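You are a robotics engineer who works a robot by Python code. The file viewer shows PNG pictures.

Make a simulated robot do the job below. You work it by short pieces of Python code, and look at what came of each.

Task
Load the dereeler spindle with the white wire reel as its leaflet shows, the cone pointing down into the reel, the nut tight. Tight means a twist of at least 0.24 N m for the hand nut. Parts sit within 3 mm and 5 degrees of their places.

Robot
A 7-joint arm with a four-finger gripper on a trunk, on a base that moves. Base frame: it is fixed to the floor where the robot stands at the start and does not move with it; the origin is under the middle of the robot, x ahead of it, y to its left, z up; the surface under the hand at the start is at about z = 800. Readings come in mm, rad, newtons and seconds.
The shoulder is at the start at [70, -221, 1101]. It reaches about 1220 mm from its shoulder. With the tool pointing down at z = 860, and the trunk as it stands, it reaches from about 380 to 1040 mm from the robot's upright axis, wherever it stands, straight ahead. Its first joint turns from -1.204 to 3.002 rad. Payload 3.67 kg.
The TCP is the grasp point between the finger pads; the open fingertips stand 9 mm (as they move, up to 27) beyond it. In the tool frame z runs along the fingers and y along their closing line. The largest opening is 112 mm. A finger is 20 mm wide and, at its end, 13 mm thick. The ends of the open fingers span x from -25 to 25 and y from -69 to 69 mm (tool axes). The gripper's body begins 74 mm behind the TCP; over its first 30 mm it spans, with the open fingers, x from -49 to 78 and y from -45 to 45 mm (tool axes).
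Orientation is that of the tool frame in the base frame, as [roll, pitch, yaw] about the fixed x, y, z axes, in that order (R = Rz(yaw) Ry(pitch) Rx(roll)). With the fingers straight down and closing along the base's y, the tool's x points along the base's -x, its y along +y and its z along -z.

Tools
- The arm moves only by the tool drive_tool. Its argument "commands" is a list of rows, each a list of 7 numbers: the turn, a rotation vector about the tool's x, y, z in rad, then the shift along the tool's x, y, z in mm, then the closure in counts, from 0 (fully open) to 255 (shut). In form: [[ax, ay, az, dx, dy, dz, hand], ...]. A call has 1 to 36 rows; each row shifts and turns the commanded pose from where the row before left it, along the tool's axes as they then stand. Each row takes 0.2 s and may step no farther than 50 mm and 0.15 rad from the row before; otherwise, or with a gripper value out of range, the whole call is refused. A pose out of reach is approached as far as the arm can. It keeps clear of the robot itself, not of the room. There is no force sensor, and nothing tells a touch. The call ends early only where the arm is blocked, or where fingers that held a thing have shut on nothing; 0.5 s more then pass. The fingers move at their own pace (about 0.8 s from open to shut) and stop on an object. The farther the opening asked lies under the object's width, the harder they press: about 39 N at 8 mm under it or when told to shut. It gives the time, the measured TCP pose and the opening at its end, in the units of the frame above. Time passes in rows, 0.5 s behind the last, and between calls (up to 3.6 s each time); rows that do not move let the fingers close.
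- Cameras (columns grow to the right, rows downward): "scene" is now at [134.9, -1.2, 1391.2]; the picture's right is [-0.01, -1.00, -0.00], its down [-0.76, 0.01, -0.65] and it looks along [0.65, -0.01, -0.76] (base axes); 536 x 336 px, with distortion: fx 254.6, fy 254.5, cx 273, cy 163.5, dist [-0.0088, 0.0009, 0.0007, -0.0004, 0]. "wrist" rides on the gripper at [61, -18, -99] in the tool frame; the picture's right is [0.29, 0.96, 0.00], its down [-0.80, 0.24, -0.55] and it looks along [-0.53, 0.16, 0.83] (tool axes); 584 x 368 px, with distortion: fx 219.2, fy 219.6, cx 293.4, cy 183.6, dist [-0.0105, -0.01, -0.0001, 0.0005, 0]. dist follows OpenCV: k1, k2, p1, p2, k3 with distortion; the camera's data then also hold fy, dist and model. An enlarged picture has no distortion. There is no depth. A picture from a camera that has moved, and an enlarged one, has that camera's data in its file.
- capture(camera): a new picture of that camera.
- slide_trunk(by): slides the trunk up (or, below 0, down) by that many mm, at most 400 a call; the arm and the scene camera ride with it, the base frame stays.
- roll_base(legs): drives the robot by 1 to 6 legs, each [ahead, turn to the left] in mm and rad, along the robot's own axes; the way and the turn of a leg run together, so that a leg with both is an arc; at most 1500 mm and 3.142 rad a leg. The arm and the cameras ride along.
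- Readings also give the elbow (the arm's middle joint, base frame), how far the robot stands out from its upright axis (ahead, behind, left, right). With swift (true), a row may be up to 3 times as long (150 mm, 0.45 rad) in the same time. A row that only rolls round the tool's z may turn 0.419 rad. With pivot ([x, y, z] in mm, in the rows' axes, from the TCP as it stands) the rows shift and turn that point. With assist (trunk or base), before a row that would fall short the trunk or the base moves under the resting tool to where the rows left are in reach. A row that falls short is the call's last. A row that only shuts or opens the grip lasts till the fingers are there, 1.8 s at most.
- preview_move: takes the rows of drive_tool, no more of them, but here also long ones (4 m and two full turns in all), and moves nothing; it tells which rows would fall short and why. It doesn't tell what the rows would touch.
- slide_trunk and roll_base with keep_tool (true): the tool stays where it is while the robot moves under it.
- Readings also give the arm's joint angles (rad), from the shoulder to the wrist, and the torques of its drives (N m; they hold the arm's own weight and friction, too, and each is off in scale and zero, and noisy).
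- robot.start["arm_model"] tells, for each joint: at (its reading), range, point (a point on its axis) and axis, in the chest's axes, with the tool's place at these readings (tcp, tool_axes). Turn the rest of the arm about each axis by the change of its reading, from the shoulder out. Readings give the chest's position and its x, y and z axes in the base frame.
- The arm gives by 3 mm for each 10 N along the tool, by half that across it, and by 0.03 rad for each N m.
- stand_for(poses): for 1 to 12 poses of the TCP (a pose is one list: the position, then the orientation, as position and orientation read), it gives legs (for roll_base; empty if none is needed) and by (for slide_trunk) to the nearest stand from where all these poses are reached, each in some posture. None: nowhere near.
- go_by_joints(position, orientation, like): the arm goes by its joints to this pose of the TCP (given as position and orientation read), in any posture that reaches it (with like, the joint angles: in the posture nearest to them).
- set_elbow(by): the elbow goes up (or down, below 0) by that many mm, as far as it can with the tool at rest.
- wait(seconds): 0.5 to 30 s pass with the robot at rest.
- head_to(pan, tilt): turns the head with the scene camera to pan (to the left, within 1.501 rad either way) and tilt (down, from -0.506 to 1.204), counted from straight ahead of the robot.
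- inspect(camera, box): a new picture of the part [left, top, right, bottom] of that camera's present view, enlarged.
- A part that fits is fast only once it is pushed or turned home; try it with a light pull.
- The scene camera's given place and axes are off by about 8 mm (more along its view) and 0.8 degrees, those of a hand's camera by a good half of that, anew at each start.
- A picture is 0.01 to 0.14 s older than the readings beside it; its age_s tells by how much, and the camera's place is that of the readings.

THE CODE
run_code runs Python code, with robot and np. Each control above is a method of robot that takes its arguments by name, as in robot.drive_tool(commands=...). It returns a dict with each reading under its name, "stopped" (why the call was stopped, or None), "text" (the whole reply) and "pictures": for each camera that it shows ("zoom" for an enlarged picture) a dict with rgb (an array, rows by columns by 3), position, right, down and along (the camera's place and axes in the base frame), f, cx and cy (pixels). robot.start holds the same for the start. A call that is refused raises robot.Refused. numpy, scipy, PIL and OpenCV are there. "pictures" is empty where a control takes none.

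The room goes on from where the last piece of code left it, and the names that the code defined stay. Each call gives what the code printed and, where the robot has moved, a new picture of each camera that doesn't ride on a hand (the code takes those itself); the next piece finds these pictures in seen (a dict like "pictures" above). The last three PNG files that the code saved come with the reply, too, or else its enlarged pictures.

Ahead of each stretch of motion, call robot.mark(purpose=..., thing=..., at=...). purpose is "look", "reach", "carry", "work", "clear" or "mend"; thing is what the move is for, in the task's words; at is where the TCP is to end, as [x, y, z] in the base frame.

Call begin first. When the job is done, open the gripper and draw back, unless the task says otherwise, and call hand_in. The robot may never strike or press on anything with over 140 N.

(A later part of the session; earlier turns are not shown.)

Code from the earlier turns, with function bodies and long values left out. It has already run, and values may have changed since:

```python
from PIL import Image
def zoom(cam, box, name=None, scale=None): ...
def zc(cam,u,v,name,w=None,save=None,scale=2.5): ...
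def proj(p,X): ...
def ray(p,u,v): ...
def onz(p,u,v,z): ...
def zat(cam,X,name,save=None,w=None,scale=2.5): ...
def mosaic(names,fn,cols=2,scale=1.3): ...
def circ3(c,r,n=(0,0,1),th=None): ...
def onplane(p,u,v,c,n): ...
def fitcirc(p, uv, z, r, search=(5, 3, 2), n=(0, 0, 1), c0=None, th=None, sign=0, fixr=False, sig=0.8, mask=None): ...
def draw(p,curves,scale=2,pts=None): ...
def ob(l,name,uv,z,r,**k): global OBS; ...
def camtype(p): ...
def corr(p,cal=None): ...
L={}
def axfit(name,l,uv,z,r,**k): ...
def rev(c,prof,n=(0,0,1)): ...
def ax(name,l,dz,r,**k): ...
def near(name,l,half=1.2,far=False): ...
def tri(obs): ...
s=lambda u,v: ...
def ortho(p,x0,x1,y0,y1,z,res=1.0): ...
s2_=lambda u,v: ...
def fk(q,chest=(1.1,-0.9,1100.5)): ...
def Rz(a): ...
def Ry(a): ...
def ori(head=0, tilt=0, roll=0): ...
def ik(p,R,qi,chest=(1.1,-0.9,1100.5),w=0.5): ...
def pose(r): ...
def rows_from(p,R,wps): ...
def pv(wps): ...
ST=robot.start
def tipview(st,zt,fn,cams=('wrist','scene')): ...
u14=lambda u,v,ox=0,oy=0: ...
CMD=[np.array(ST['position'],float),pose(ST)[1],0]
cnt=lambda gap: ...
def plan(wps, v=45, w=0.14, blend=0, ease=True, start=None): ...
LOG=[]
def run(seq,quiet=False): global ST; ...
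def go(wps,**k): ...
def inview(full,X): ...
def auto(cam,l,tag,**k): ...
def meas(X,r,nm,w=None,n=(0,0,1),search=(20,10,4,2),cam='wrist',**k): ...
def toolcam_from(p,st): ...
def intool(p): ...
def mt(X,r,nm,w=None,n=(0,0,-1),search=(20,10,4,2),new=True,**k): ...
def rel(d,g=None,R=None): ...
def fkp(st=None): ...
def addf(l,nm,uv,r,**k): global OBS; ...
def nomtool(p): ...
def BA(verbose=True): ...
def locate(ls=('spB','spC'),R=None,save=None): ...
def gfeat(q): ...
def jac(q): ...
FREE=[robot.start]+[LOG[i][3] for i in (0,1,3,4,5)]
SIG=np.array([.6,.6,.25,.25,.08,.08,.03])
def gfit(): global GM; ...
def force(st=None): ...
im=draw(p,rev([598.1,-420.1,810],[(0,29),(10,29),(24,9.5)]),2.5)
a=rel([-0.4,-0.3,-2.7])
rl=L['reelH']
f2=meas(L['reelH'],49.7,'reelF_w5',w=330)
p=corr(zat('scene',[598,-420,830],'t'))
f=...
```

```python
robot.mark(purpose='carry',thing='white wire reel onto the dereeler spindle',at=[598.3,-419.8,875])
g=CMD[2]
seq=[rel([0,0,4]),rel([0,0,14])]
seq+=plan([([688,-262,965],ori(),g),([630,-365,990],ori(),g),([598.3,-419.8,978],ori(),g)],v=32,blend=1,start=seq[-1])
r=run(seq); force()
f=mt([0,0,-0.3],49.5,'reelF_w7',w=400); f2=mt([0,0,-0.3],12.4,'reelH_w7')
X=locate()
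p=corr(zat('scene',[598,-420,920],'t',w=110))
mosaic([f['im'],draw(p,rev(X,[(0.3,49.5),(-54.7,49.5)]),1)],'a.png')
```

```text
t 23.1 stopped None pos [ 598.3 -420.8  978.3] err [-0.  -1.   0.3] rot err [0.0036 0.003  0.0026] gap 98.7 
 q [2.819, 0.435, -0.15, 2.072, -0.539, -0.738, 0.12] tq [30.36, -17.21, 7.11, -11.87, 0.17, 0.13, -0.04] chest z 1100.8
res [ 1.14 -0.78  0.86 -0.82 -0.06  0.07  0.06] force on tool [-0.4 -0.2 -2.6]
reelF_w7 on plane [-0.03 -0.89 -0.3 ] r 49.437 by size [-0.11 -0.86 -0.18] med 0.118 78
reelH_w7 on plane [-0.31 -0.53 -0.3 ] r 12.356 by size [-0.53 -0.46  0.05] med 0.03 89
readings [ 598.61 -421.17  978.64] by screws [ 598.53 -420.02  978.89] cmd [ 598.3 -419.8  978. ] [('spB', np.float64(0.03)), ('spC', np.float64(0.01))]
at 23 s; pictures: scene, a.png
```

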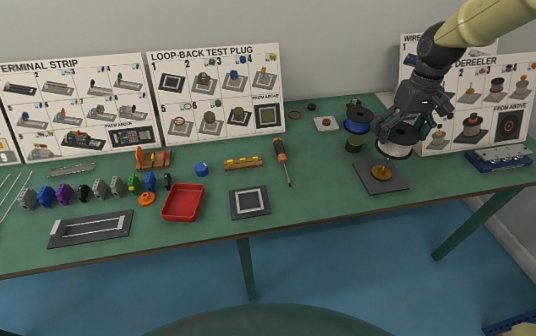

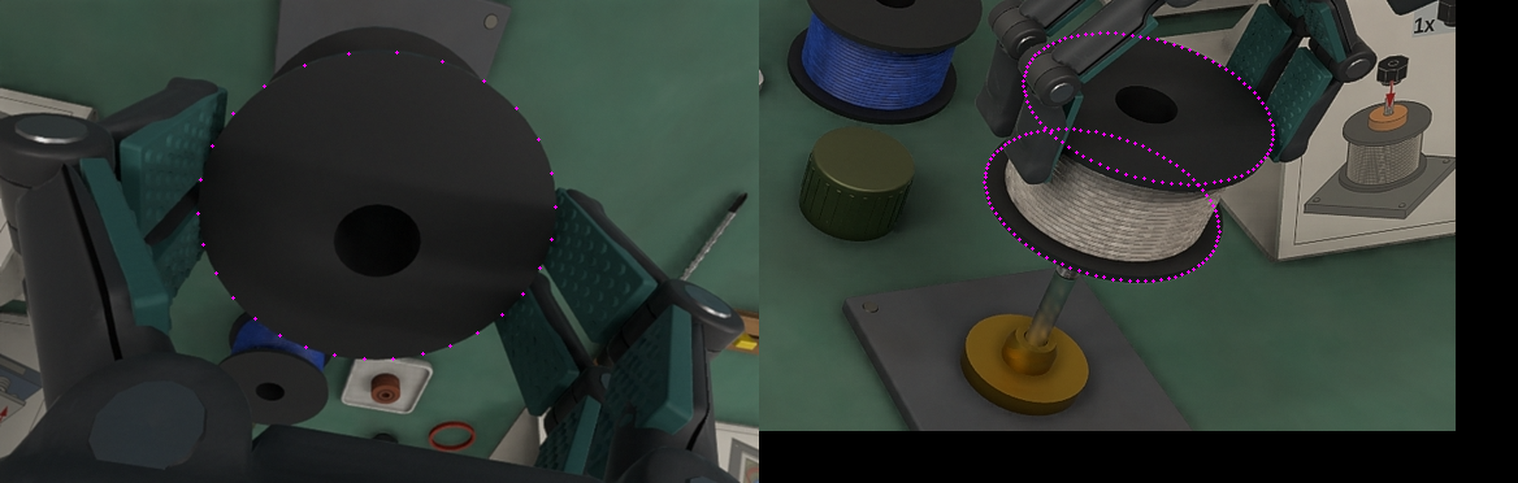

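```python
g=CMD[2]
seq=plan([([597.8,-419.2,893],ori(),g)],v=22)
seq+=plan([([597.8,-419.2,874.3],ori(),g)],v=5,start=seq[-1])
r=run(seq); force()
f=mt([0,0,-0.3],49.5,'reelF_w8',w=400)
X=locate()
p=corr(zat('scene',[598,-420,850],'t',w=100))
mosaic([f['im'],draw(p,rev([598.1,-420.1,820],[(0,49.5),(55,49.5)]),1)],'a.png')
```

```text
t 25.3 stopped None pos [ 597.6 -419.5  875.5] err [-0.2 -0.3  1.2] rot err [0.0036 0.001  0.0006] gap 98.7 
 q [2.637, 0.433, -0.159, 2.094, -0.588, -0.534, 0.161] tq [31.12, -14.06, 4.09, -9.34, 0.17, -0.01, -0.11] chest z 1100.9
res [-2.03  0.93 -0.97 -0.74 -0.06 -0.07 -0.01] force on tool [-0.4  1.7  1.9]
reelF_w8 on plane [-0.17 -0.8  -0.3 ] r 49.47 by size [-0.21 -0.79 -0.24] med 0.123 79
readings [ 597.94 -419.62  876.31] by screws [ 597.85 -419.14  876.31] cmd [ 597.8 -419.2  874.3] [('spB', np.float64(0.06)), ('spC', np.float64(0.06))]
at 25 s; pictures: scene, a.png
```

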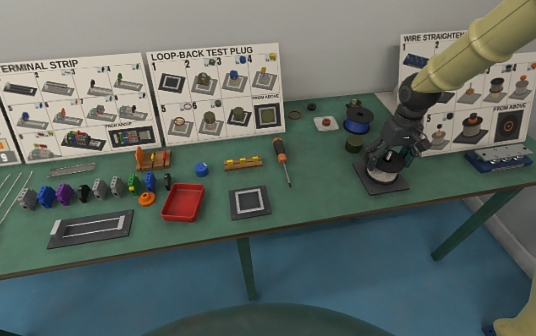

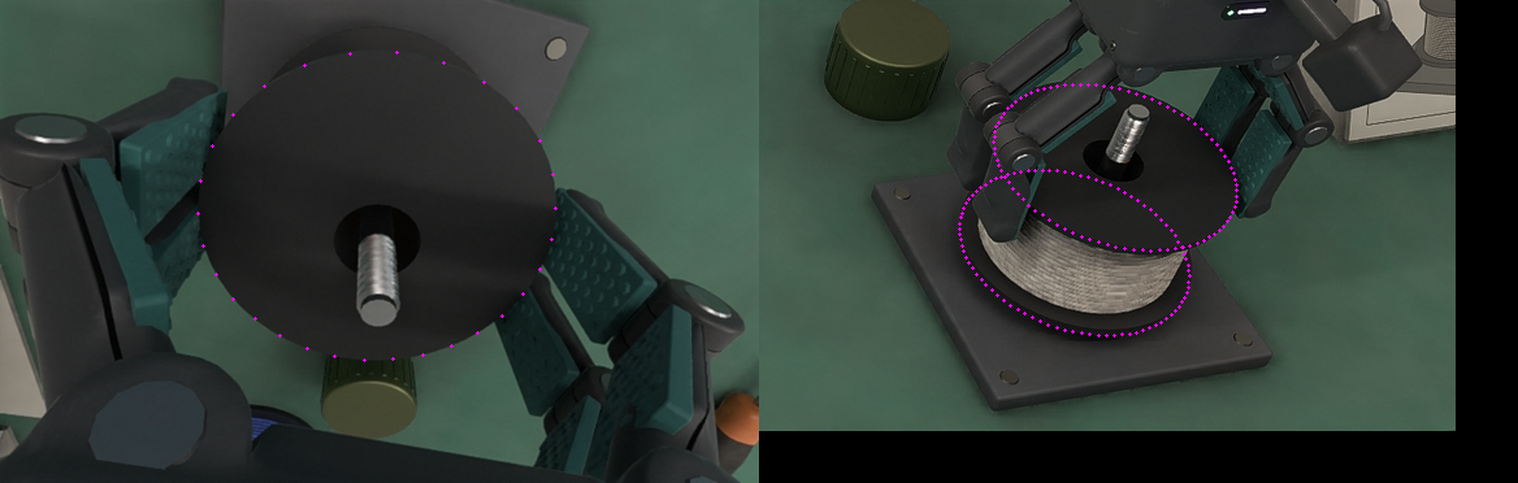

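```python
ims=[auto('wrist',l,'w8',sign=-1) for l in ['spB','spC']]
p=corr(zat('wrist',L['spT']-[0,0,10],'spT_w8',save='a.png'))
print(proj(p,L['spT']))
print(ST['text'])
```

```text
spB spB_w8 [ 539.7 -368.2  810.4] 3.49 0.02 90 [4.6 0.7] ok
spC spC_w8 [ 546.5 -478.8  810.4] 3.49 0.02 90 [-3.  -3.4] ok
[328.48492076 291.79654689]
t: 25.3
position: [597.6, -419.5, 875.5]
orientation: [3.138, -0.001, -3.141]
finger_gap: 98.7
joint angles: [2.637, 0.433, -0.159, 2.094, -0.588, -0.534, 0.161]
joint torques: [31.12, -14.06, 4.09, -9.34, 0.17, -0.01, -0.11]
elbow: [326.6, -445.4, 1493.0]
joints allow a turn about the tool's z of: [4.189, -3.665]
trunk travel left (down, up): [-549.0, 291.0]
robot x, y, heading: [2.4, -3.2, 0.001]
stands out: [660.0, 280.0, 300.0, 525.0]
chest position: [-0.7, -1.1, 1100.9]
chest axes: [[1.0, 0.0, 0.0], [0.0, 1.0, 0.0005], [0.0, -0.0005, 1.0]]
head pan, tilt: [-0.15, 0.799]
at 25 s; pictures: a.png
```

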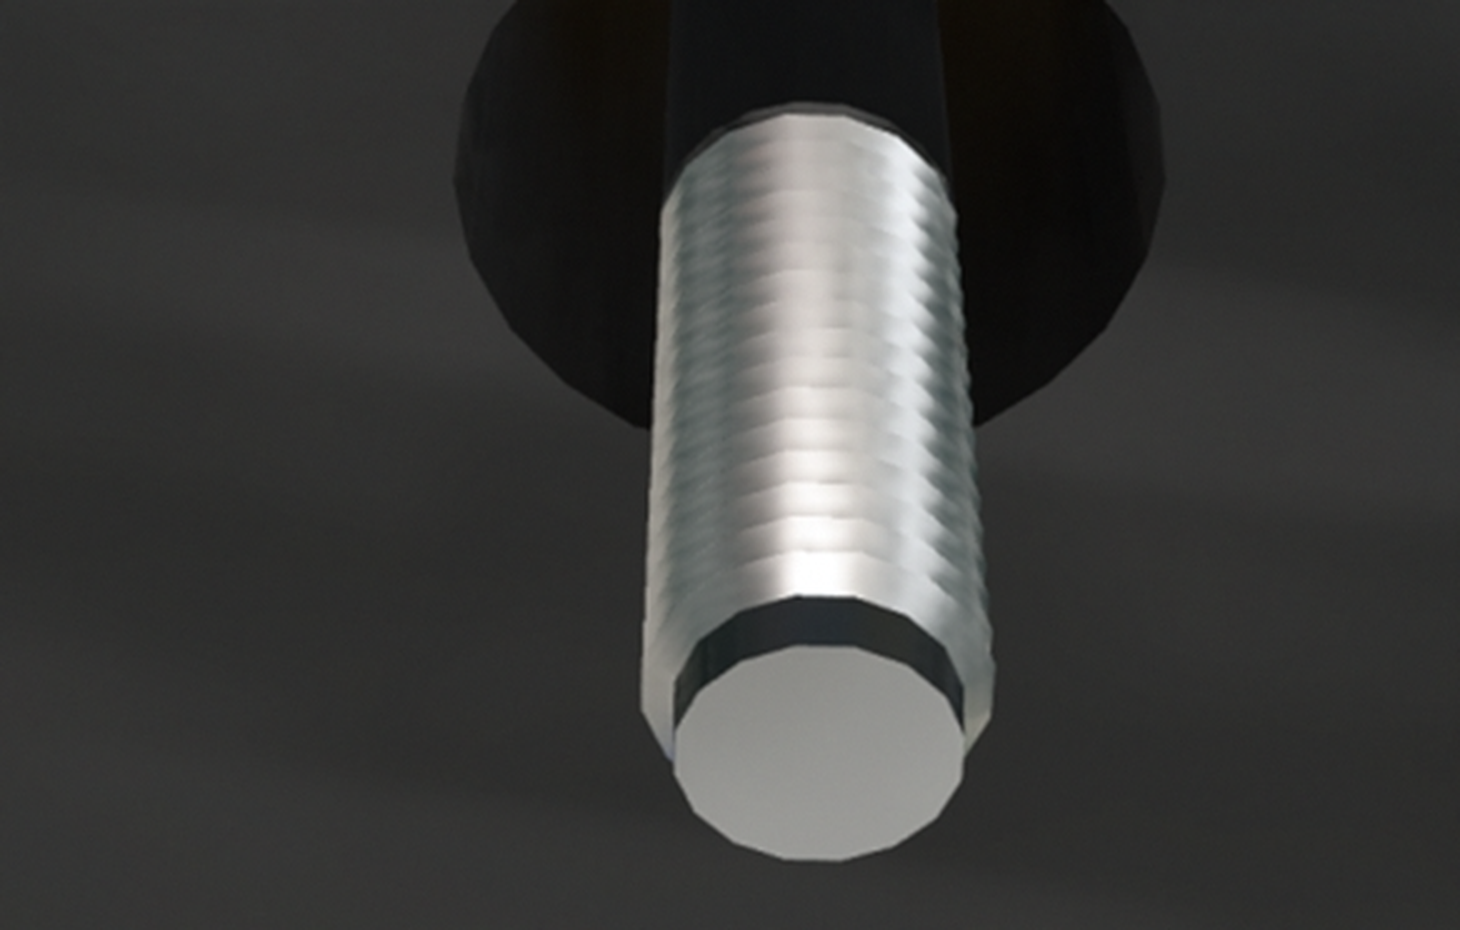

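```python
addf('spT','spT_w8',(820/2.5,752/2.5),4,search=(4,2))
sol=BA()
def fkp(st=None):
    st=st or ST; return fk(np.array(st['joint angles']),np.array(st['chest position']))[0]
robot.mark(purpose='clear',thing='white wire reel',at=[598,-420,940])
r=run([rel([0,0,1],0)],quiet=True)
c=L['coneH'].copy(); Rc=ori(25); tg=np.array([c[0],c[1],828.5])+Rc@[15,0,0]
robot.mark(purpose='reach',thing='orange cone',at=list(tg))
r=go([([598,-417,965],ori(),0),([590,-250,975],ori(5),20),(tg+[0,-25,115],Rc,cnt(53)),(tg+[0,0,50],Rc,cnt(53))],blend=1.0)
f=mt([-15,0,68.5],22,'coneF_w9',w=130)
mosaic([f['im'],robot.capture(camera='wrist')['pictures']['wrist']['rgb'],zat('scene',c+[0,0,20],'t',w=120)['rgb']],'a.png')
```

```text
spT spT_w8 [ 599.   -419.93  905.64] 4.09 0.018 85
coneH [597.3 273.  824.1] [0.7 0.7 0.5]
discH [782.2   9.5 824.1] [0.6 0.4 0.4]
lbA [591.7  36.5 807.1] [0.5 0.5 0.6]
lbB [597.5 -57.2 807.1] [0.5 0.4 0.6]
lbC [514.  -62.1 807.1] [0.6 0.5 0.6]
lbD [508.2  31.5 807.1] [0.7 0.5 0.6]
nutH [ 971.3 -293.7  824.2] [6.7 2.1 4.5]
reelH [ 690.1 -257.1  857.6] [0.5 0.5 0.9]
spA [ 649.5 -361.9  811. ] [0.4 0.4 0.6]
spB [ 539.7 -368.7  811. ] [0.4 0.4 0.6]
spC [ 546.6 -478.4  811. ] [0.5 0.5 0.6]
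spD [ 656.3 -471.6  811. ] [0.5 0.4 0.6]
spT [ 598.  -420.1  906.2] [0.4 0.4 0.5]
tsA [557.6 310.2 807.1] [0.8 0.8 0.6]
s [ 3.7218  2.2671 -5.6657 -0.011  -0.0023 -0.0174] [1.0928 1.3791 0.9299 0.0019 0.0015 0.0013]
w [-2.7016 -0.7836  2.5313  0.0011 -0.0008 -0.0016] [0.2337 0.237  0.3316 0.0014 0.0012 0.0012]
chi2 29.72941633808682 68 max 1.9322321859691285 5
[[ 0.0558 -0.0054  0.1272 -0.0001  0.0004 -0.0004]
 [-0.1769  0.598  -0.0951 -0.0007 -0.0007 -0.0005]
 [-0.0186  0.0281 -0.1493 -0.0001 -0.0004  0.0001]
 [ 0.0153 -0.2338 -0.0467  0.0002  0.      0.    ]
 [ 0.3159 -0.1388 -0.2272  0.0007  0.0009  0.001 ]
 [ 0.1022 -0.2725  0.6243 -0.0001  0.0001 -0.0005]]
t 30.6 stopped None pos [584.2 266.1 880.1] err [ 0.5 -0.6  1.6] rot err [ 0.0033  0.0015 -0.0037] gap 53.2 
 q [2.354, -0.278, 0.794, 1.721, -0.567, -0.752, 0.761] tq [38.29, 19.79, 6.87, -10.34, 0.34, 0.14, -0.2] chest z 1100.7
coneF_w9 on plane [-15.55   0.49  68.5 ] r 21.657 by size [-16.74   0.81  71.11] med 0.0 90
at 31 s; pictures: scene, a.png
```

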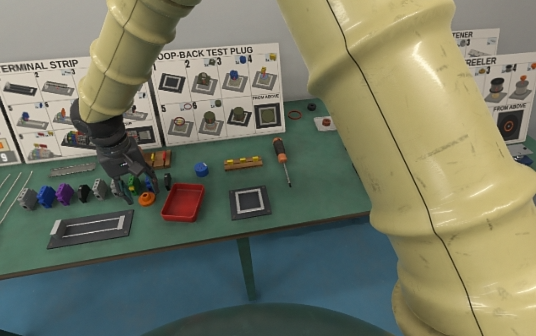

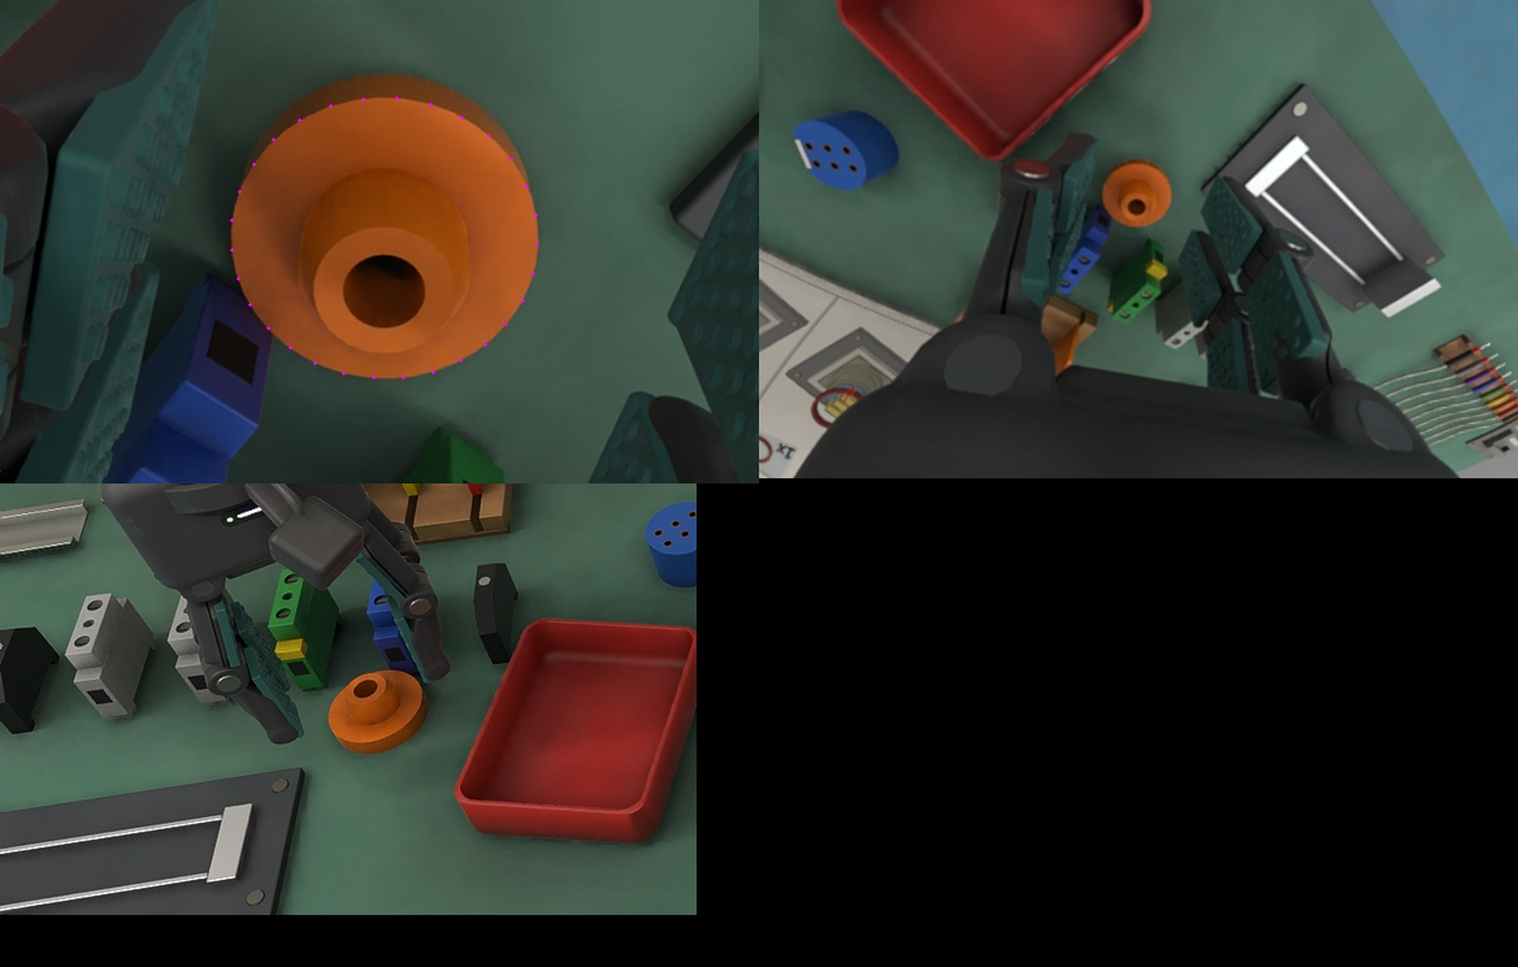

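```python
FREE.append(LOG[-1][3]); gfit()
ims=[auto('wrist',l,'w9') for l in ['coneH']]
p=intool(zc('wrist',290,150,'t',w=280))
def rect(x0,x1,y0,y1,z):
    t=np.linspace(0,1,15)[:,None]; C=np.array([[x0,y0,z],[x1,y0,z],[x1,y1,z],[x0,y1,z]])
    return np.concatenate([C[i]*(1-t)+C[(i+1)%4]*t for i in range(4)])
cv=[rect(-1.5+a,-1.5+b,0.75+s_*26.6,0.75+s_*39.6,80.5) for a,b in ((-25,-5),(5,25)) for s_ in (-1,1)]
tp,tR=pose(ST); ps=corr(zat('scene',L['coneH']-[10,0,10],'t2'))
mosaic([draw(p,cv,2),draw(ps,[tp+k@tR.T for k in cv],2)],'a.png',cols=1,scale=1)
```

```text
coneH coneH_w9 [598.  273.6 824.1] 5.82 0.14 58 [-0.4  6.2] BAD
at 31 s; pictures: a.png
```

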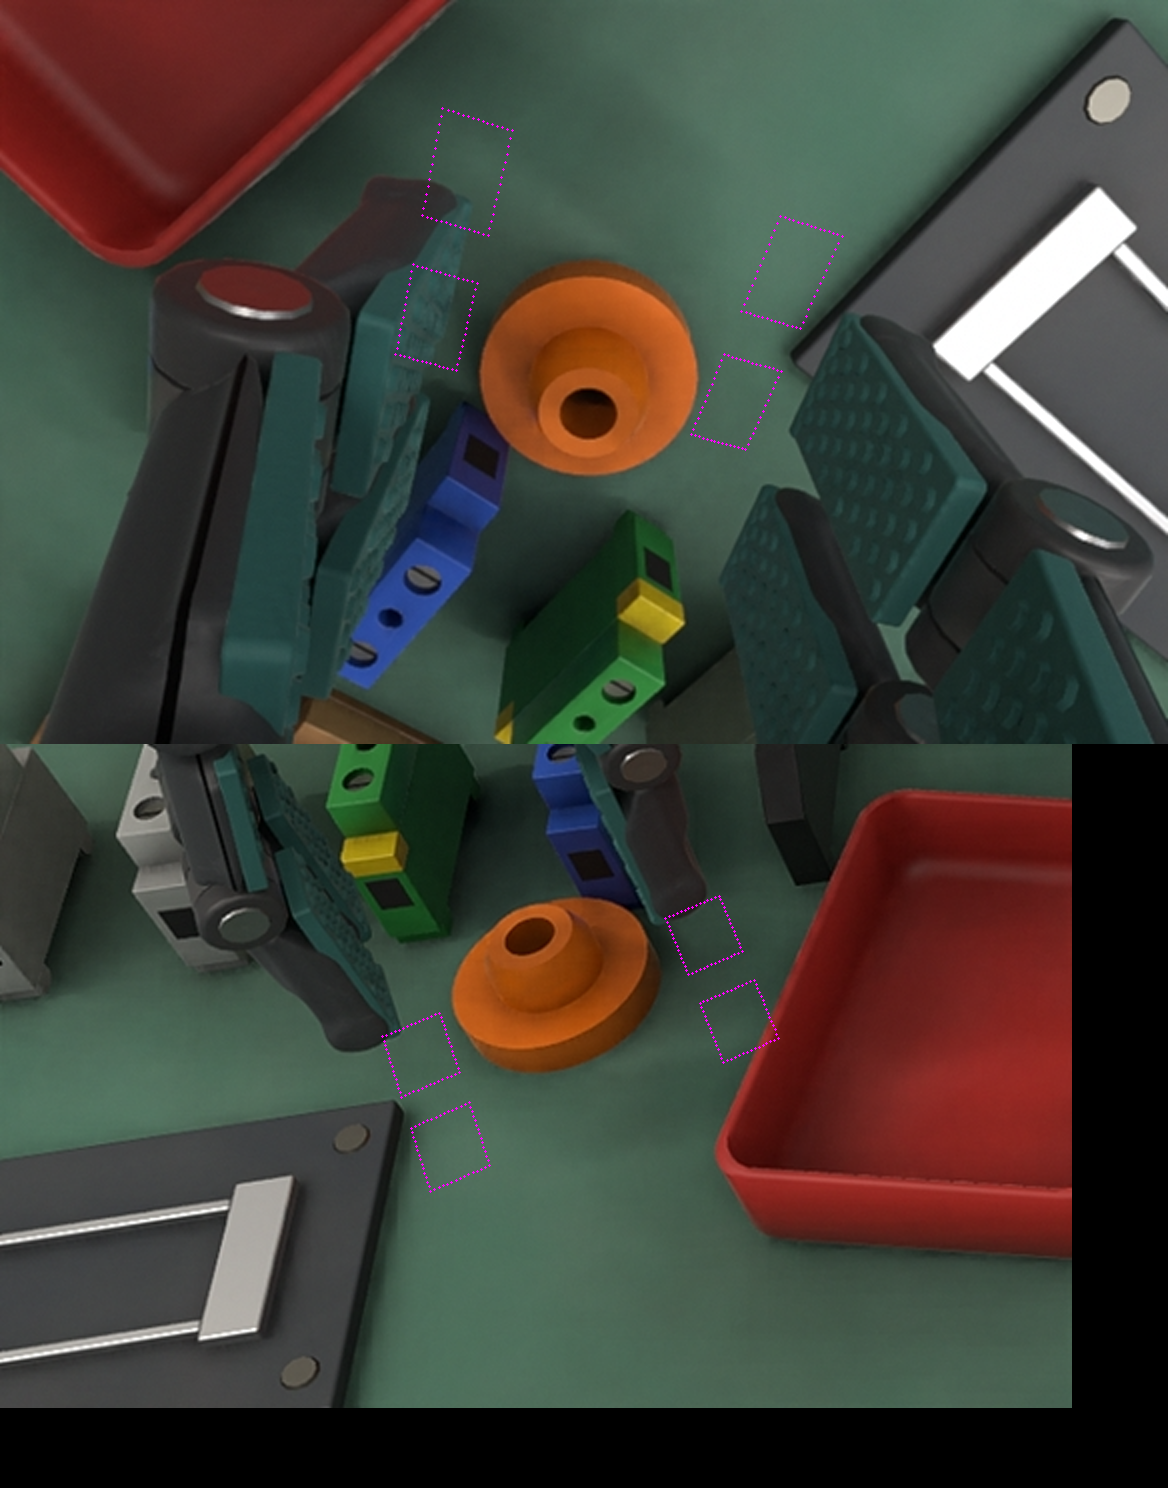

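```python
def trel(d,g=None): return rel(CMD[1]@np.array(d,float),g)
r=go([trel([-1.0,0.5,49.5])],v=18); force()
f=mt([-15.5,0,21],22,'coneF_w10',w=170)
mosaic([f['im'],zat('scene',c+[0,0,0],'t')['rgb']],'a.png')
```

```text
t 31.9 stopped None pos [584.9 267.9 831.5] err [0.5 0.3 2.5] rot err [ 0.0046  0.001  -0.0037] gap 53.2 
 q [2.255, -0.281, 0.791, 1.712, -0.696, -0.721, 0.853] tq [38.61, 17.14, 7.9, -9.23, 0.3, 0.11, -0.03] chest z 1101.1
res [-1.39 -0.62 -0.4   0.62  0.05  0.03  0.08] force on tool [ 0.1 -0.2  2.3]
coneF_w10 on plane [-15.65   0.1   21.  ] r 21.991 by size [-15.68   0.11  21.05] med 0.036 90
at 32 s; pictures: scene, a.png
```

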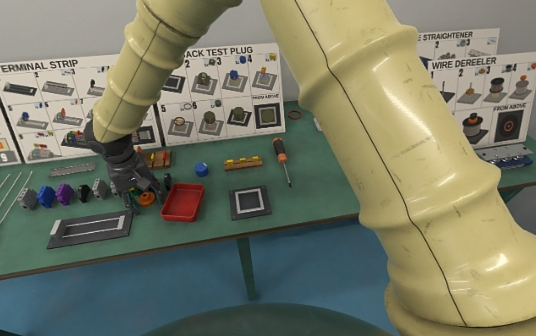

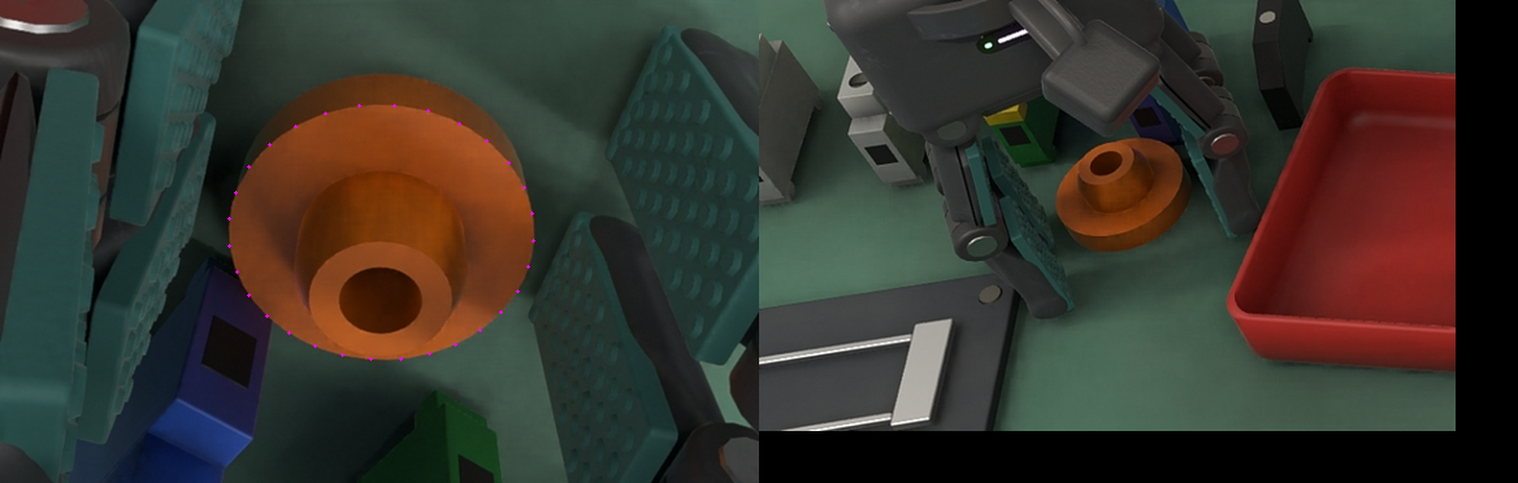

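```python
a=trel([0,0,3.2])
r=run([a,a,(a[0],a[1],cnt(32))]); force()
f=mt([-15.5,0,18],22,'coneF_w11',w=170,search=(14,6,3,2))
mosaic([f['im'],zat('scene',c+[0,0,0],'t')['rgb']],'a.png')
def pv(wps,start=None):
    s_=start or CMD
    r=robot.preview_move(commands=rows_from(s_[0],s_[1],[(w_[0],w_[1],CMD[2]) for w_ in wps])); print(r['text']); return r
```

```text
t 32.8 stopped None pos [584.3 268.1 827.2] err [-0.1  0.5  1.4] rot err [0.0033 0.0038 0.0053] gap 42.6 
 q [2.251, -0.283, 0.789, 1.712, -0.698, -0.719, 0.846] tq [39.78, 17.41, 8.18, -9.65, 0.32, 0.06, -0.05] chest z 1101.1
res [-0.26 -0.3  -0.13  0.14  0.07 -0.02  0.06] force on tool [0.2 0.  0.5]
coneF_w11 on plane [-15.65  -0.13  18.  ] r 22.023 by size [-15.57  -0.15  17.88] med 0.001 79
at 33 s; pictures: scene, a.png
```

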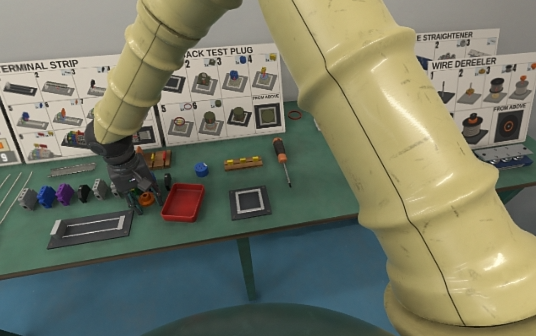

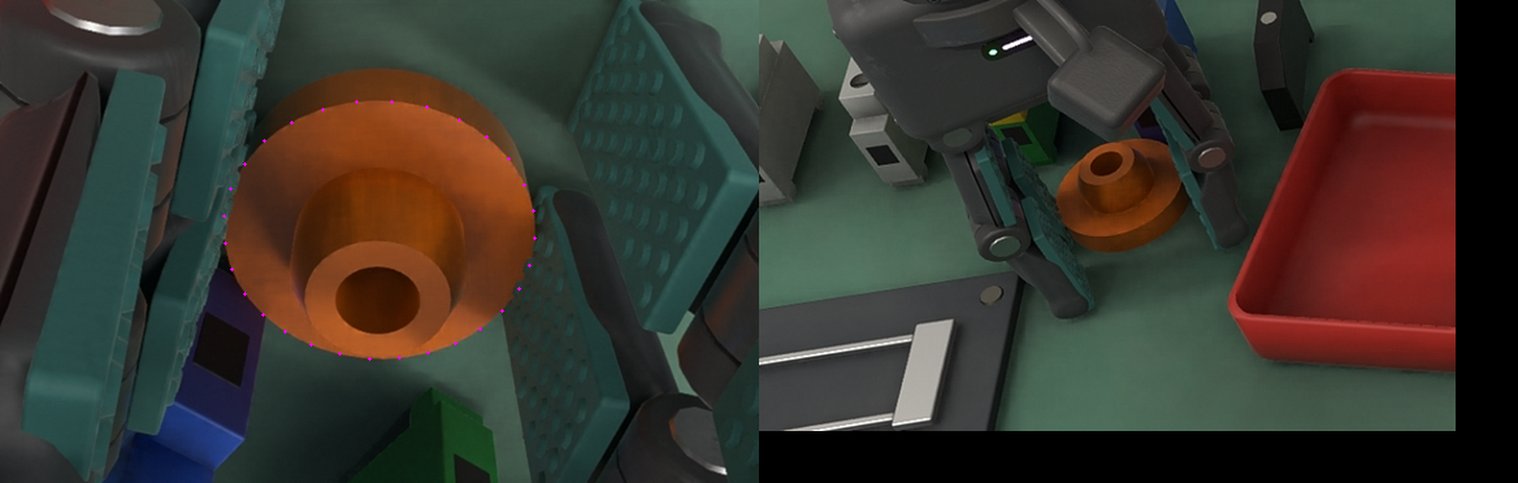

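```python
g=CMD[2]
def sim(seq,every=3,q=None):
    q=np.array(ST['joint angles']) if q is None else q
    for i,(p,R,_) in enumerate(seq):
        q,e=ik(p,R,q,w=0.3)
        if i%every==0 or i==len(seq)-1: print(i,p.round(0),'z',R[:,2].round(2),q.round(2),round(e,1),'elb',fk(q)[2][3].round(0),'wr',fk(q)[2][5].round(0))
    return q
for hd,y in [(-5,-590),(3,-590),(15,-590)]:
  for via in [ori(65,55,80),ori(90,45,90)]:
    W=[rel([-5,0,90]),([600,-100,990],via,g),([560,-470,1000],ori(hd+15,82,160),g),([539,y,930],ori(hd,90,180),g),([539,y,838],ori(hd,90,180),g),([560,y,848],ori(hd,45,180),g),([583,y,838],ori(hd,0,180),g),([583,y,920],ori(hd+10,10,180),g),([580,-470,965],ori(70,90,180),g),([592,-435,903],ori(70,90,180),g),([592,-435,1000],ori(70,90,180),g),([971,-294,900],ori(0,0,45),g),([971,-294,835],ori(0,0,45),g)]
    print(hd,y); pv(W)
hd=3
W=[rel([-5,0,90]),([600,-100,990],ori(65,55,80),g),([560,-470,1000],ori(hd+15,82,160),g),([539,y,930],ori(hd,90,180),g),([539,y,838],ori(hd,90,180),g),([560,y,848],ori(hd,45,180),g),([583,y,838],ori(hd,0,180),g),([583,y,920],ori(hd+10,10,180),g),([580,-470,965],ori(70,90,180),g),([592,-435,903],ori(70,90,180),g)]
q=sim(plan(W),2)
```

```text
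-5 -590
every row is in reach
-5 -590
would fall short: row 12, 13 (row 12: joint 1, 5 at its end (1 is at the shoulder); short by 381.0 mm and 1.71 rad; another posture of the arm reaches the last pose; with assist the robot looks for a place from which the rows are in reach)
3 -590
would fall short: row 12, 13 (row 12: joint 1, 5 at its end (1 is at the shoulder); short by 382.0 mm and 1.71 rad; another posture of the arm reaches the last pose; with assist the robot looks for a place from which the rows are in reach)
3 -590
would fall short: row 12, 13 (row 12: joint 1, 5 at its end (1 is at the shoulder); short by 381.0 mm and 1.71 rad; another posture of the arm reaches the last pose; with assist the robot looks for a place from which the rows are in reach)
15 -590
would fall short: row 7, 8 (row 7: joint 3, 7 at its end (1 is at the shoulder); short by 18.0 mm and 0.524 rad; another posture of the arm reaches the last pose; with assist the robot looks for a place from which the rows are in reach)
15 -590
would fall short: row 7, 8 (row 7: joint 3, 7 at its end (1 is at the shoulder); short by 19.0 mm and 0.524 rad; another posture of the arm reaches the last pose; with assist the robot looks for a place from which the rows are in reach)
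0 [583. 268. 848.] z [ 0.  0. -1.] [ 2.28 -0.27  0.81  1.72 -0.69 -0.75  0.85] 0.0 elb [ 463.  -58. 1403.] wr [ 583.  268. 1070.]
2 [581. 246. 920.] z [ 0.01  0.06 -1.  ] [ 2.37 -0.16  0.86  1.79 -0.65 -0.76  0.85] 0.0 elb [ 444. -112. 1448.] wr [ 579.  233. 1141.]
4 [586. 158. 938.] z [ 0.05  0.28 -0.96] [ 2.43  0.06  0.77  2.01 -0.68 -0.48  0.9 ] 0.0 elb [ 431. -227. 1477.] wr [ 574.   96. 1150.]
6 [590.  71. 956.] z [ 0.13  0.48 -0.87] [ 2.47  0.29  0.66  2.18 -0.71 -0.25  0.91] 0.0 elb [ 407. -349. 1479.] wr [ 562.  -36. 1148.]
8 [595. -17. 973.] z [ 0.23  0.64 -0.73] [ 2.5   0.57  0.55  2.3  -0.74 -0.11  0.87] 0.0 elb [ 366. -486. 1441.] wr [ 544. -159. 1135.]
10 [ 600. -103.  990.] z [ 0.35  0.75 -0.57] [ 2.51  0.9   0.49  2.35 -0.77 -0.08  0.82] 0.0 elb [ 295. -619. 1354.] wr [ 522. -268. 1116.]
12 [ 594. -158.  992.] z [ 0.44  0.78 -0.45] [ 2.56  1.11  0.4   2.38 -0.73 -0.06  0.86] 0.0 elb [ 232. -682. 1286.] wr [ 496. -330. 1092.]
14 [ 588. -213.  993.] z [ 0.54  0.77 -0.35] [ 2.74  1.3   0.21  2.41 -0.68 -0.05  0.92] 0.0 elb [ 161. -721. 1221.] wr [ 468. -383. 1070.]
16 [ 582. -268.  995.] z [ 0.65  0.72 -0.25] [ 2.96  1.02 -0.24  2.42 -1.58  0.43  2.07] 0.0 elb [ 154. -671. 1353.] wr [ 439. -427. 1051.]
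18 [ 576. -323.  996.] z [ 0.75  0.64 -0.18] [ 2.96  0.86 -0.43  2.42 -1.47  0.74  2.22] 0.0 elb [ 164. -626. 1417.] wr [ 410. -464. 1037.]
20 [ 570. -377.  997.] z [ 0.84  0.53 -0.14] [ 2.96  0.78 -0.56  2.42 -1.39  0.91  2.4 ] 0.0 elb [ 166. -603. 1444.] wr [ 385. -495. 1029.]
22 [ 564. -432.  999.] z [ 0.91  0.4  -0.13] [ 2.96  0.73 -0.66  2.42 -1.3   1.02  2.61] 0.0 elb [ 168. -584. 1463.] wr [ 363. -521. 1027.]
24 [ 556. -492.  987.] z [ 0.96  0.26 -0.11] [ 2.96  0.74 -0.76  2.39 -1.22  1.1   2.79] 0.0 elb [ 164. -593. 1455.] wr [ 344. -551. 1010.]
26 [ 544. -564.  945.] z [ 0.99  0.11 -0.02] [ 2.96  0.89 -0.84  2.32 -1.18  1.2   2.91] 0.0 elb [ 151. -644. 1396.] wr [ 324. -589.  950.]
28 [ 539. -590.  874.] z [ 1.    0.05 -0.  ] [ 2.9   1.07 -0.83  2.23 -1.19  1.23  2.89] 0.0 elb [ 149. -691. 1315.] wr [ 318. -602.  873.]
30 [ 544. -590.  840.] z [ 0.98  0.05 -0.17] [ 2.85  1.04 -0.8   2.23 -1.13  1.08  2.88] 0.0 elb [ 163. -685. 1323.] wr [ 325. -601.  877.]
32 [ 551. -590.  844.] z [ 0.9   0.05 -0.43] [ 2.82  0.87 -0.75  2.25 -1.01  0.83  2.97] 0.0 elb [ 195. -635. 1393.] wr [ 352. -600.  940.]
34 [ 558. -590.  847.] z [ 0.75  0.04 -0.66] [ 2.88  0.79 -0.69  2.23 -0.91  0.45  2.99] 0.0 elb [ 188. -609. 1430.] wr [ 393. -599.  994.]
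36 [ 566. -590.  845.] z [ 0.53  0.03 -0.84] [ 2.85  0.73 -0.58  2.16 -0.8   0.09  2.99] 0.0 elb [ 207. -585. 1449.] wr [ 448. -596. 1032.]
38 [ 575. -590.  842.] z [ 0.28  0.01 -0.96] [ 2.76  0.68 -0.46  2.06 -0.7  -0.25  2.99] 0.0 elb [ 247. -562. 1455.] wr [ 512. -593. 1054.]
40 [ 583. -590.  838.] z [ 0.01  0.   -1.  ] [ 2.64  0.63 -0.35  1.93 -0.63 -0.57  2.99] 0.0 elb [ 298. -540. 1446.] wr [ 581. -590. 1060.]
42 [ 583. -589.  920.] z [ 0.18  0.05 -0.98] [ 2.9   0.7  -0.41  1.99 -0.68 -0.58  2.81] 0.0 elb [ 195. -569. 1470.] wr [ 543. -600. 1138.]
44 [ 582. -569.  928.] z [ 0.33  0.24 -0.91] [ 2.96  0.71 -0.5   2.02 -0.18 -0.47  2.19] 0.0 elb [ 173. -574. 1472.] wr [ 508. -622. 1130.]
46 [ 582. -548.  936.] z [ 0.44  0.43 -0.79] [ 2.96  0.71 -0.58  2.03  0.42 -0.55  1.49] 0.0 elb [ 171. -577. 1469.] wr [ 484. -644. 1110.]
48 [ 581. -528.  943.] z [ 0.5   0.61 -0.62] [ 2.96  0.77 -0.61  2.02  0.66 -0.73  1.11] 0.0 elb [ 166. -601. 1446.] wr [ 471. -663. 1080.]
50 [ 581. -508.  951.] z [ 0.5   0.76 -0.41] [ 2.96  0.88 -0.6   1.99  0.72 -0.91  0.91] 0.0 elb [ 158. -635. 1406.] wr [ 471. -677. 1042.]
52 [ 580. -488.  958.] z [ 0.44  0.88 -0.2 ] [ 2.96  1.02 -0.55  1.94  0.69 -1.07  0.81] 0.0 elb [ 149. -675. 1348.] wr [ 483. -682. 1002.]
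54 [ 582. -465.  957.] z [ 0.34  0.94 -0.  ] [ 2.91  1.17 -0.43  1.9   0.62 -1.18  0.75] 0.0 elb [ 147. -707. 1276.] wr [ 506. -674.  957.]
56 [ 592. -435.  903.] z [ 0.34  0.94 -0.  ] [ 2.72  1.27 -0.25  1.9   0.57 -1.09  0.72] 0.0 elb [ 162. -721. 1220.] wr [ 516. -643.  903.]
at 33 s; pictures: scene
```

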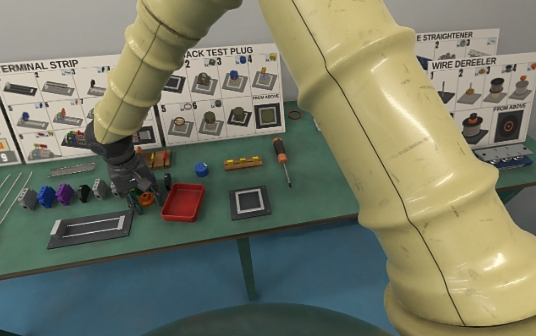

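```python
def way(hd,y):
    Rh=ori(hd,90,180); Rv=ori(hd,0,180); C=np.array([558,y,822.])
    pa=C-Rh@[-15.6,0,23]; pb=C-Rv@[-21,0,17]; Rm=ori(hd,45,180); pm=C-Rm@[-18,0,20]
    return [rel([-5,0,90]),([580,-330,1000],ori(60,15,150),g),([545,-540,985],ori(50,60,180),g),(pa+[0,0,70],Rh,g),(pa,Rh,g),(pm,Rm,g),(pb,Rv,g),(pb+[0,0,90],ori(hd+10,10,180),g),([580,-470,965],ori(70,90,180),g),([592,-435,903],ori(70,90,180),g),([592,-435,1000],ori(70,90,180),g),([971,-294,900],ori(0,0,45),g),([971,-294,835],ori(0,0,45),g)]
for hd in (-5,3,15,22):
    for y in (-570,-610):
        print(hd,y); pv(way(hd,y))
q=sim(plan(way(15,-590)[:10],blend=1),2)
```

```text
-5 -570
would fall short: row 12, 13 (row 12: joint 1, 5 at its end (1 is at the shoulder); short by 382.0 mm and 1.71 rad; another posture of the arm reaches the last pose; with assist the robot looks for a place from which the rows are in reach)
-5 -610
would fall short: row 12, 13 (row 12: joint 1, 5 at its end (1 is at the shoulder); short by 382.0 mm and 1.71 rad; another posture of the arm reaches the last pose; with assist the robot looks for a place from which the rows are in reach)
3 -570
would fall short: row 12, 13 (row 12: joint 1, 5 at its end (1 is at the shoulder); short by 383.0 mm and 1.693 rad; another posture of the arm reaches the last pose; with assist the robot looks for a place from which the rows are in reach)
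3 -610
every row is in reach
15 -570
every row is in reach
15 -610
every row is in reach
22 -570
every row is in reach
22 -610
every row is in reach
0 [583. 268. 848.] z [ 0.  0. -1.] [ 2.28 -0.27  0.81  1.72 -0.69 -0.75  0.85] 0.0 elb [ 463.  -58. 1403.] wr [ 583.  268. 1069.]
2 [580. 244. 915.] z [-0.01  0.01 -1.  ] [ 2.37 -0.19  0.85  1.77 -0.63 -0.8   0.87] 0.0 elb [ 441.  -99. 1446.] wr [ 581.  242. 1136.]
4 [580. 167. 930.] z [-0.02  0.05 -1.  ] [ 2.45 -0.08  0.77  1.91 -0.57 -0.72  1.02] 0.0 elb [ 422. -157. 1480.] wr [ 583.  156. 1151.]
6 [580.  85. 942.] z [-0.02  0.09 -1.  ] [ 2.52  0.03  0.66  2.03 -0.52 -0.64  1.14] 0.0 elb [ 397. -215. 1507.] wr [ 583.   65. 1162.]
8 [580.   3. 953.] z [-0.01  0.13 -0.99] [ 2.59  0.13  0.54  2.13 -0.46 -0.58  1.24] 0.0 elb [ 367. -272. 1527.] wr [ 581.  -26. 1173.]
10 [580. -78. 965.] z [ 0.02  0.17 -0.99] [ 2.67  0.23  0.4   2.19 -0.41 -0.55  1.33] 0.0 elb [ 332. -327. 1540.] wr [ 576. -116. 1183.]
12 [ 580. -160.  976.] z [ 0.05  0.2  -0.98] [ 2.75  0.32  0.24  2.23 -0.37 -0.54  1.4 ] 0.0 elb [ 292. -376. 1547.] wr [ 569. -204. 1193.]
14 [ 580. -242.  988.] z [ 0.08  0.22 -0.97] [ 2.83  0.39  0.07  2.23 -0.32 -0.55  1.48] 0.0 elb [ 252. -416. 1550.] wr [ 561. -290. 1203.]
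16 [ 579. -321.  997.] z [ 0.13  0.24 -0.96] [ 2.91  0.46 -0.09  2.21 -0.27 -0.57  1.53] 0.0 elb [ 214. -454. 1545.] wr [ 550. -375. 1210.]
18 [ 571. -382.  996.] z [ 0.21  0.39 -0.9 ] [ 2.96  0.49 -0.3   2.19  0.11 -0.57  1.21] 0.0 elb [ 188. -477. 1540.] wr [ 524. -468. 1195.]
20 [ 562. -438.  992.] z [ 0.33  0.53 -0.78] [ 2.96  0.51 -0.51  2.15  0.55 -0.68  0.84] 0.0 elb [ 184. -493. 1532.] wr [ 489. -556. 1165.]
22 [ 553. -495.  988.] z [ 0.45  0.63 -0.63] [ 2.96  0.59 -0.66  2.1   0.77 -0.84  0.7 ] 0.0 elb [ 176. -529. 1509.] wr [ 452. -634. 1129.]
24 [ 545. -542.  978.] z [ 0.6   0.64 -0.47] [ 2.96  0.67 -0.78  2.07  0.98 -0.96  0.59] 0.0 elb [ 168. -565. 1481.] wr [ 411. -684. 1083.]
26 [ 541. -563.  953.] z [ 0.78  0.54 -0.3 ] [ 2.96  0.76 -0.85  2.12  1.27 -1.01  0.34] 0.0 elb [ 160. -602. 1446.] wr [ 368. -684. 1020.]
28 [ 538. -582.  926.] z [ 0.91  0.39 -0.12] [ 2.96  0.89 -0.89  2.15  1.54 -1.1   0.11] 0.0 elb [ 149. -644. 1397.] wr [ 336. -669.  954.]
30 [ 536. -595.  879.] z [ 0.96  0.27 -0.01] [ 2.94  1.05 -0.89  2.14  1.66 -1.17 -0.05] 0.0 elb [ 139. -688. 1324.] wr [ 322. -654.  881.]
32 [ 540. -595.  840.] z [ 0.96  0.26 -0.14] [ 2.89  1.06 -0.85  2.13  1.69 -1.05 -0.07] 0.0 elb [ 152. -689. 1317.] wr [ 328. -652.  871.]
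34 [ 547. -593.  844.] z [ 0.88  0.24 -0.4 ] [ 2.84  0.89 -0.8   2.17  1.76 -0.83  0.02] 0.0 elb [ 185. -644. 1385.] wr [ 351. -645.  933.]
36 [ 554. -591.  847.] z [ 0.74  0.2  -0.64] [ 2.78  0.73 -0.73  2.17  1.74 -0.61  0.2 ] 0.0 elb [ 228. -586. 1440.] wr [ 390. -635.  989.]
38 [ 562. -589.  847.] z [ 0.55  0.15 -0.82] [ 2.66  0.53 -0.68  2.13  1.54 -0.47  0.57] 0.0 elb [ 297. -507. 1474.] wr [ 440. -621. 1029.]
40 [ 569. -587.  843.] z [ 0.31  0.08 -0.95] [ 2.45  0.25 -0.71  2.06  1.28 -0.56  1.03] 0.0 elb [ 409. -376. 1466.] wr [ 501. -605. 1053.]
42 [ 576. -585.  846.] z [ 0.08  0.02 -1.  ] [ 2.28  0.04 -0.8   1.98  1.07 -0.72  1.35] 0.0 elb [ 482. -270. 1418.] wr [ 559. -590. 1066.]
44 [ 578. -583.  906.] z [ 0.13  0.06 -0.99] [ 2.39  0.04 -0.83  1.98  1.   -0.79  1.26] 0.0 elb [ 445. -269. 1461.] wr [ 550. -597. 1126.]
46 [ 579. -568.  934.] z [ 0.27  0.24 -0.93] [ 2.53  0.16 -0.79  2.01  1.02 -0.84  1.07] 0.0 elb [ 384. -333. 1502.] wr [ 518. -621. 1141.]
48 [ 579. -548.  940.] z [ 0.38  0.44 -0.81] [ 2.62  0.32 -0.74  2.01  1.03 -0.92  0.9 ] 0.0 elb [ 334. -410. 1509.] wr [ 494. -645. 1121.]
50 [ 579. -528.  947.] z [ 0.45  0.62 -0.64] [ 2.69  0.48 -0.7   2.    1.02 -1.03  0.77] 0.0 elb [ 295. -481. 1494.] wr [ 480. -665. 1089.]
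52 [ 579. -508.  953.] z [ 0.46  0.77 -0.44] [ 2.72  0.63 -0.65  1.97  0.99 -1.16  0.67] 0.0 elb [ 266. -545. 1461.] wr [ 478. -679. 1050.]
54 [ 580. -488.  959.] z [ 0.42  0.88 -0.21] [ 2.71  0.77 -0.58  1.93  0.94 -1.3   0.58] 0.0 elb [ 248. -598. 1415.] wr [ 487. -684. 1005.]
56 [ 583. -463.  949.] z [ 0.35  0.94 -0.02] [ 2.64  0.89 -0.45  1.9   0.9  -1.38  0.5 ] 0.0 elb [ 249. -638. 1360.] wr [ 505. -670.  953.]
58 [ 592. -435.  903.] z [ 0.34  0.94 -0.  ] [ 2.51  0.95 -0.33  1.9   0.91 -1.34  0.44] 0.0 elb [ 273. -651. 1318.] wr [ 516. -643.  903.]
at 33 s; pictures: scene
```

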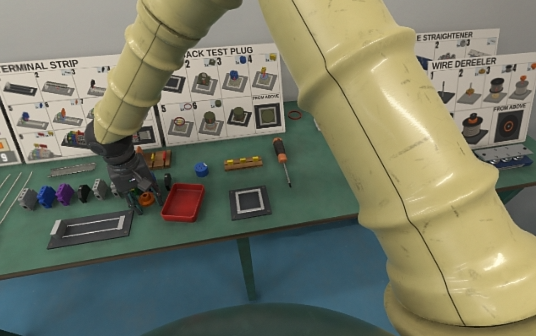

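```python
hd=15; y=-590
W=way(hd,y); Rh=ori(hd,90,180); pa=W[4][0]
robot.mark(purpose='carry',thing='orange cone, to stand on its rim for turning it over',at=list(pa))
s0_=rel([-1.2,0,6]); s1_=rel([-2.5,0,24])
W2=[rel([-5,0,115])]+W[1:3]+[(pa+[0,0,65],Rh,g),(pa+[0,0,16],Rh,g)]
seq=[s0_,s1_]+plan(W2,blend=1.2,start=s1_,v=48,w=0.145); print(len(seq))
r=pv(seq[:36])
if 'every row' in r['text']:
    r=run(seq); force(); print(r['elbow'],fkp())
    f=mt([-15.5,0,18],22,'coneF_w12',w=170,search=(14,6,3,2))
    mosaic([f['im'],robot.capture(camera='wrist')['pictures']['wrist']['rgb'],zat('scene',pa,'t',w=160)['rgb']],'a.png')
```

```text
33
every row is in reach
t 40.1 stopped None pos [ 537.3 -597.6  853.4] err [ 1.5 -1.6 -0.2] rot err [-0.0028 -0.      0.0056] gap 42.6 
 q [2.616, 0.963, -0.747, 2.11, 1.749, -1.393, -0.049] tq [19.15, -31.94, 5.0, -1.23, 0.1, -1.64, -0.07] chest z 1100.6
res [-0.83 -0.56  0.6   0.51 -0.07 -0.18  0.04] force on tool [-0.2 -0.7 -0.7]
[231.3, -665.1, 1328.7] [ 537.05817528 -596.63761436  853.71478836]
coneF_w12 on plane [-15.5   -0.18  18.  ] r 21.887 by size [-15.89  -0.08  18.59] med 0.034 80
at 40 s; pictures: scene, a.png
```

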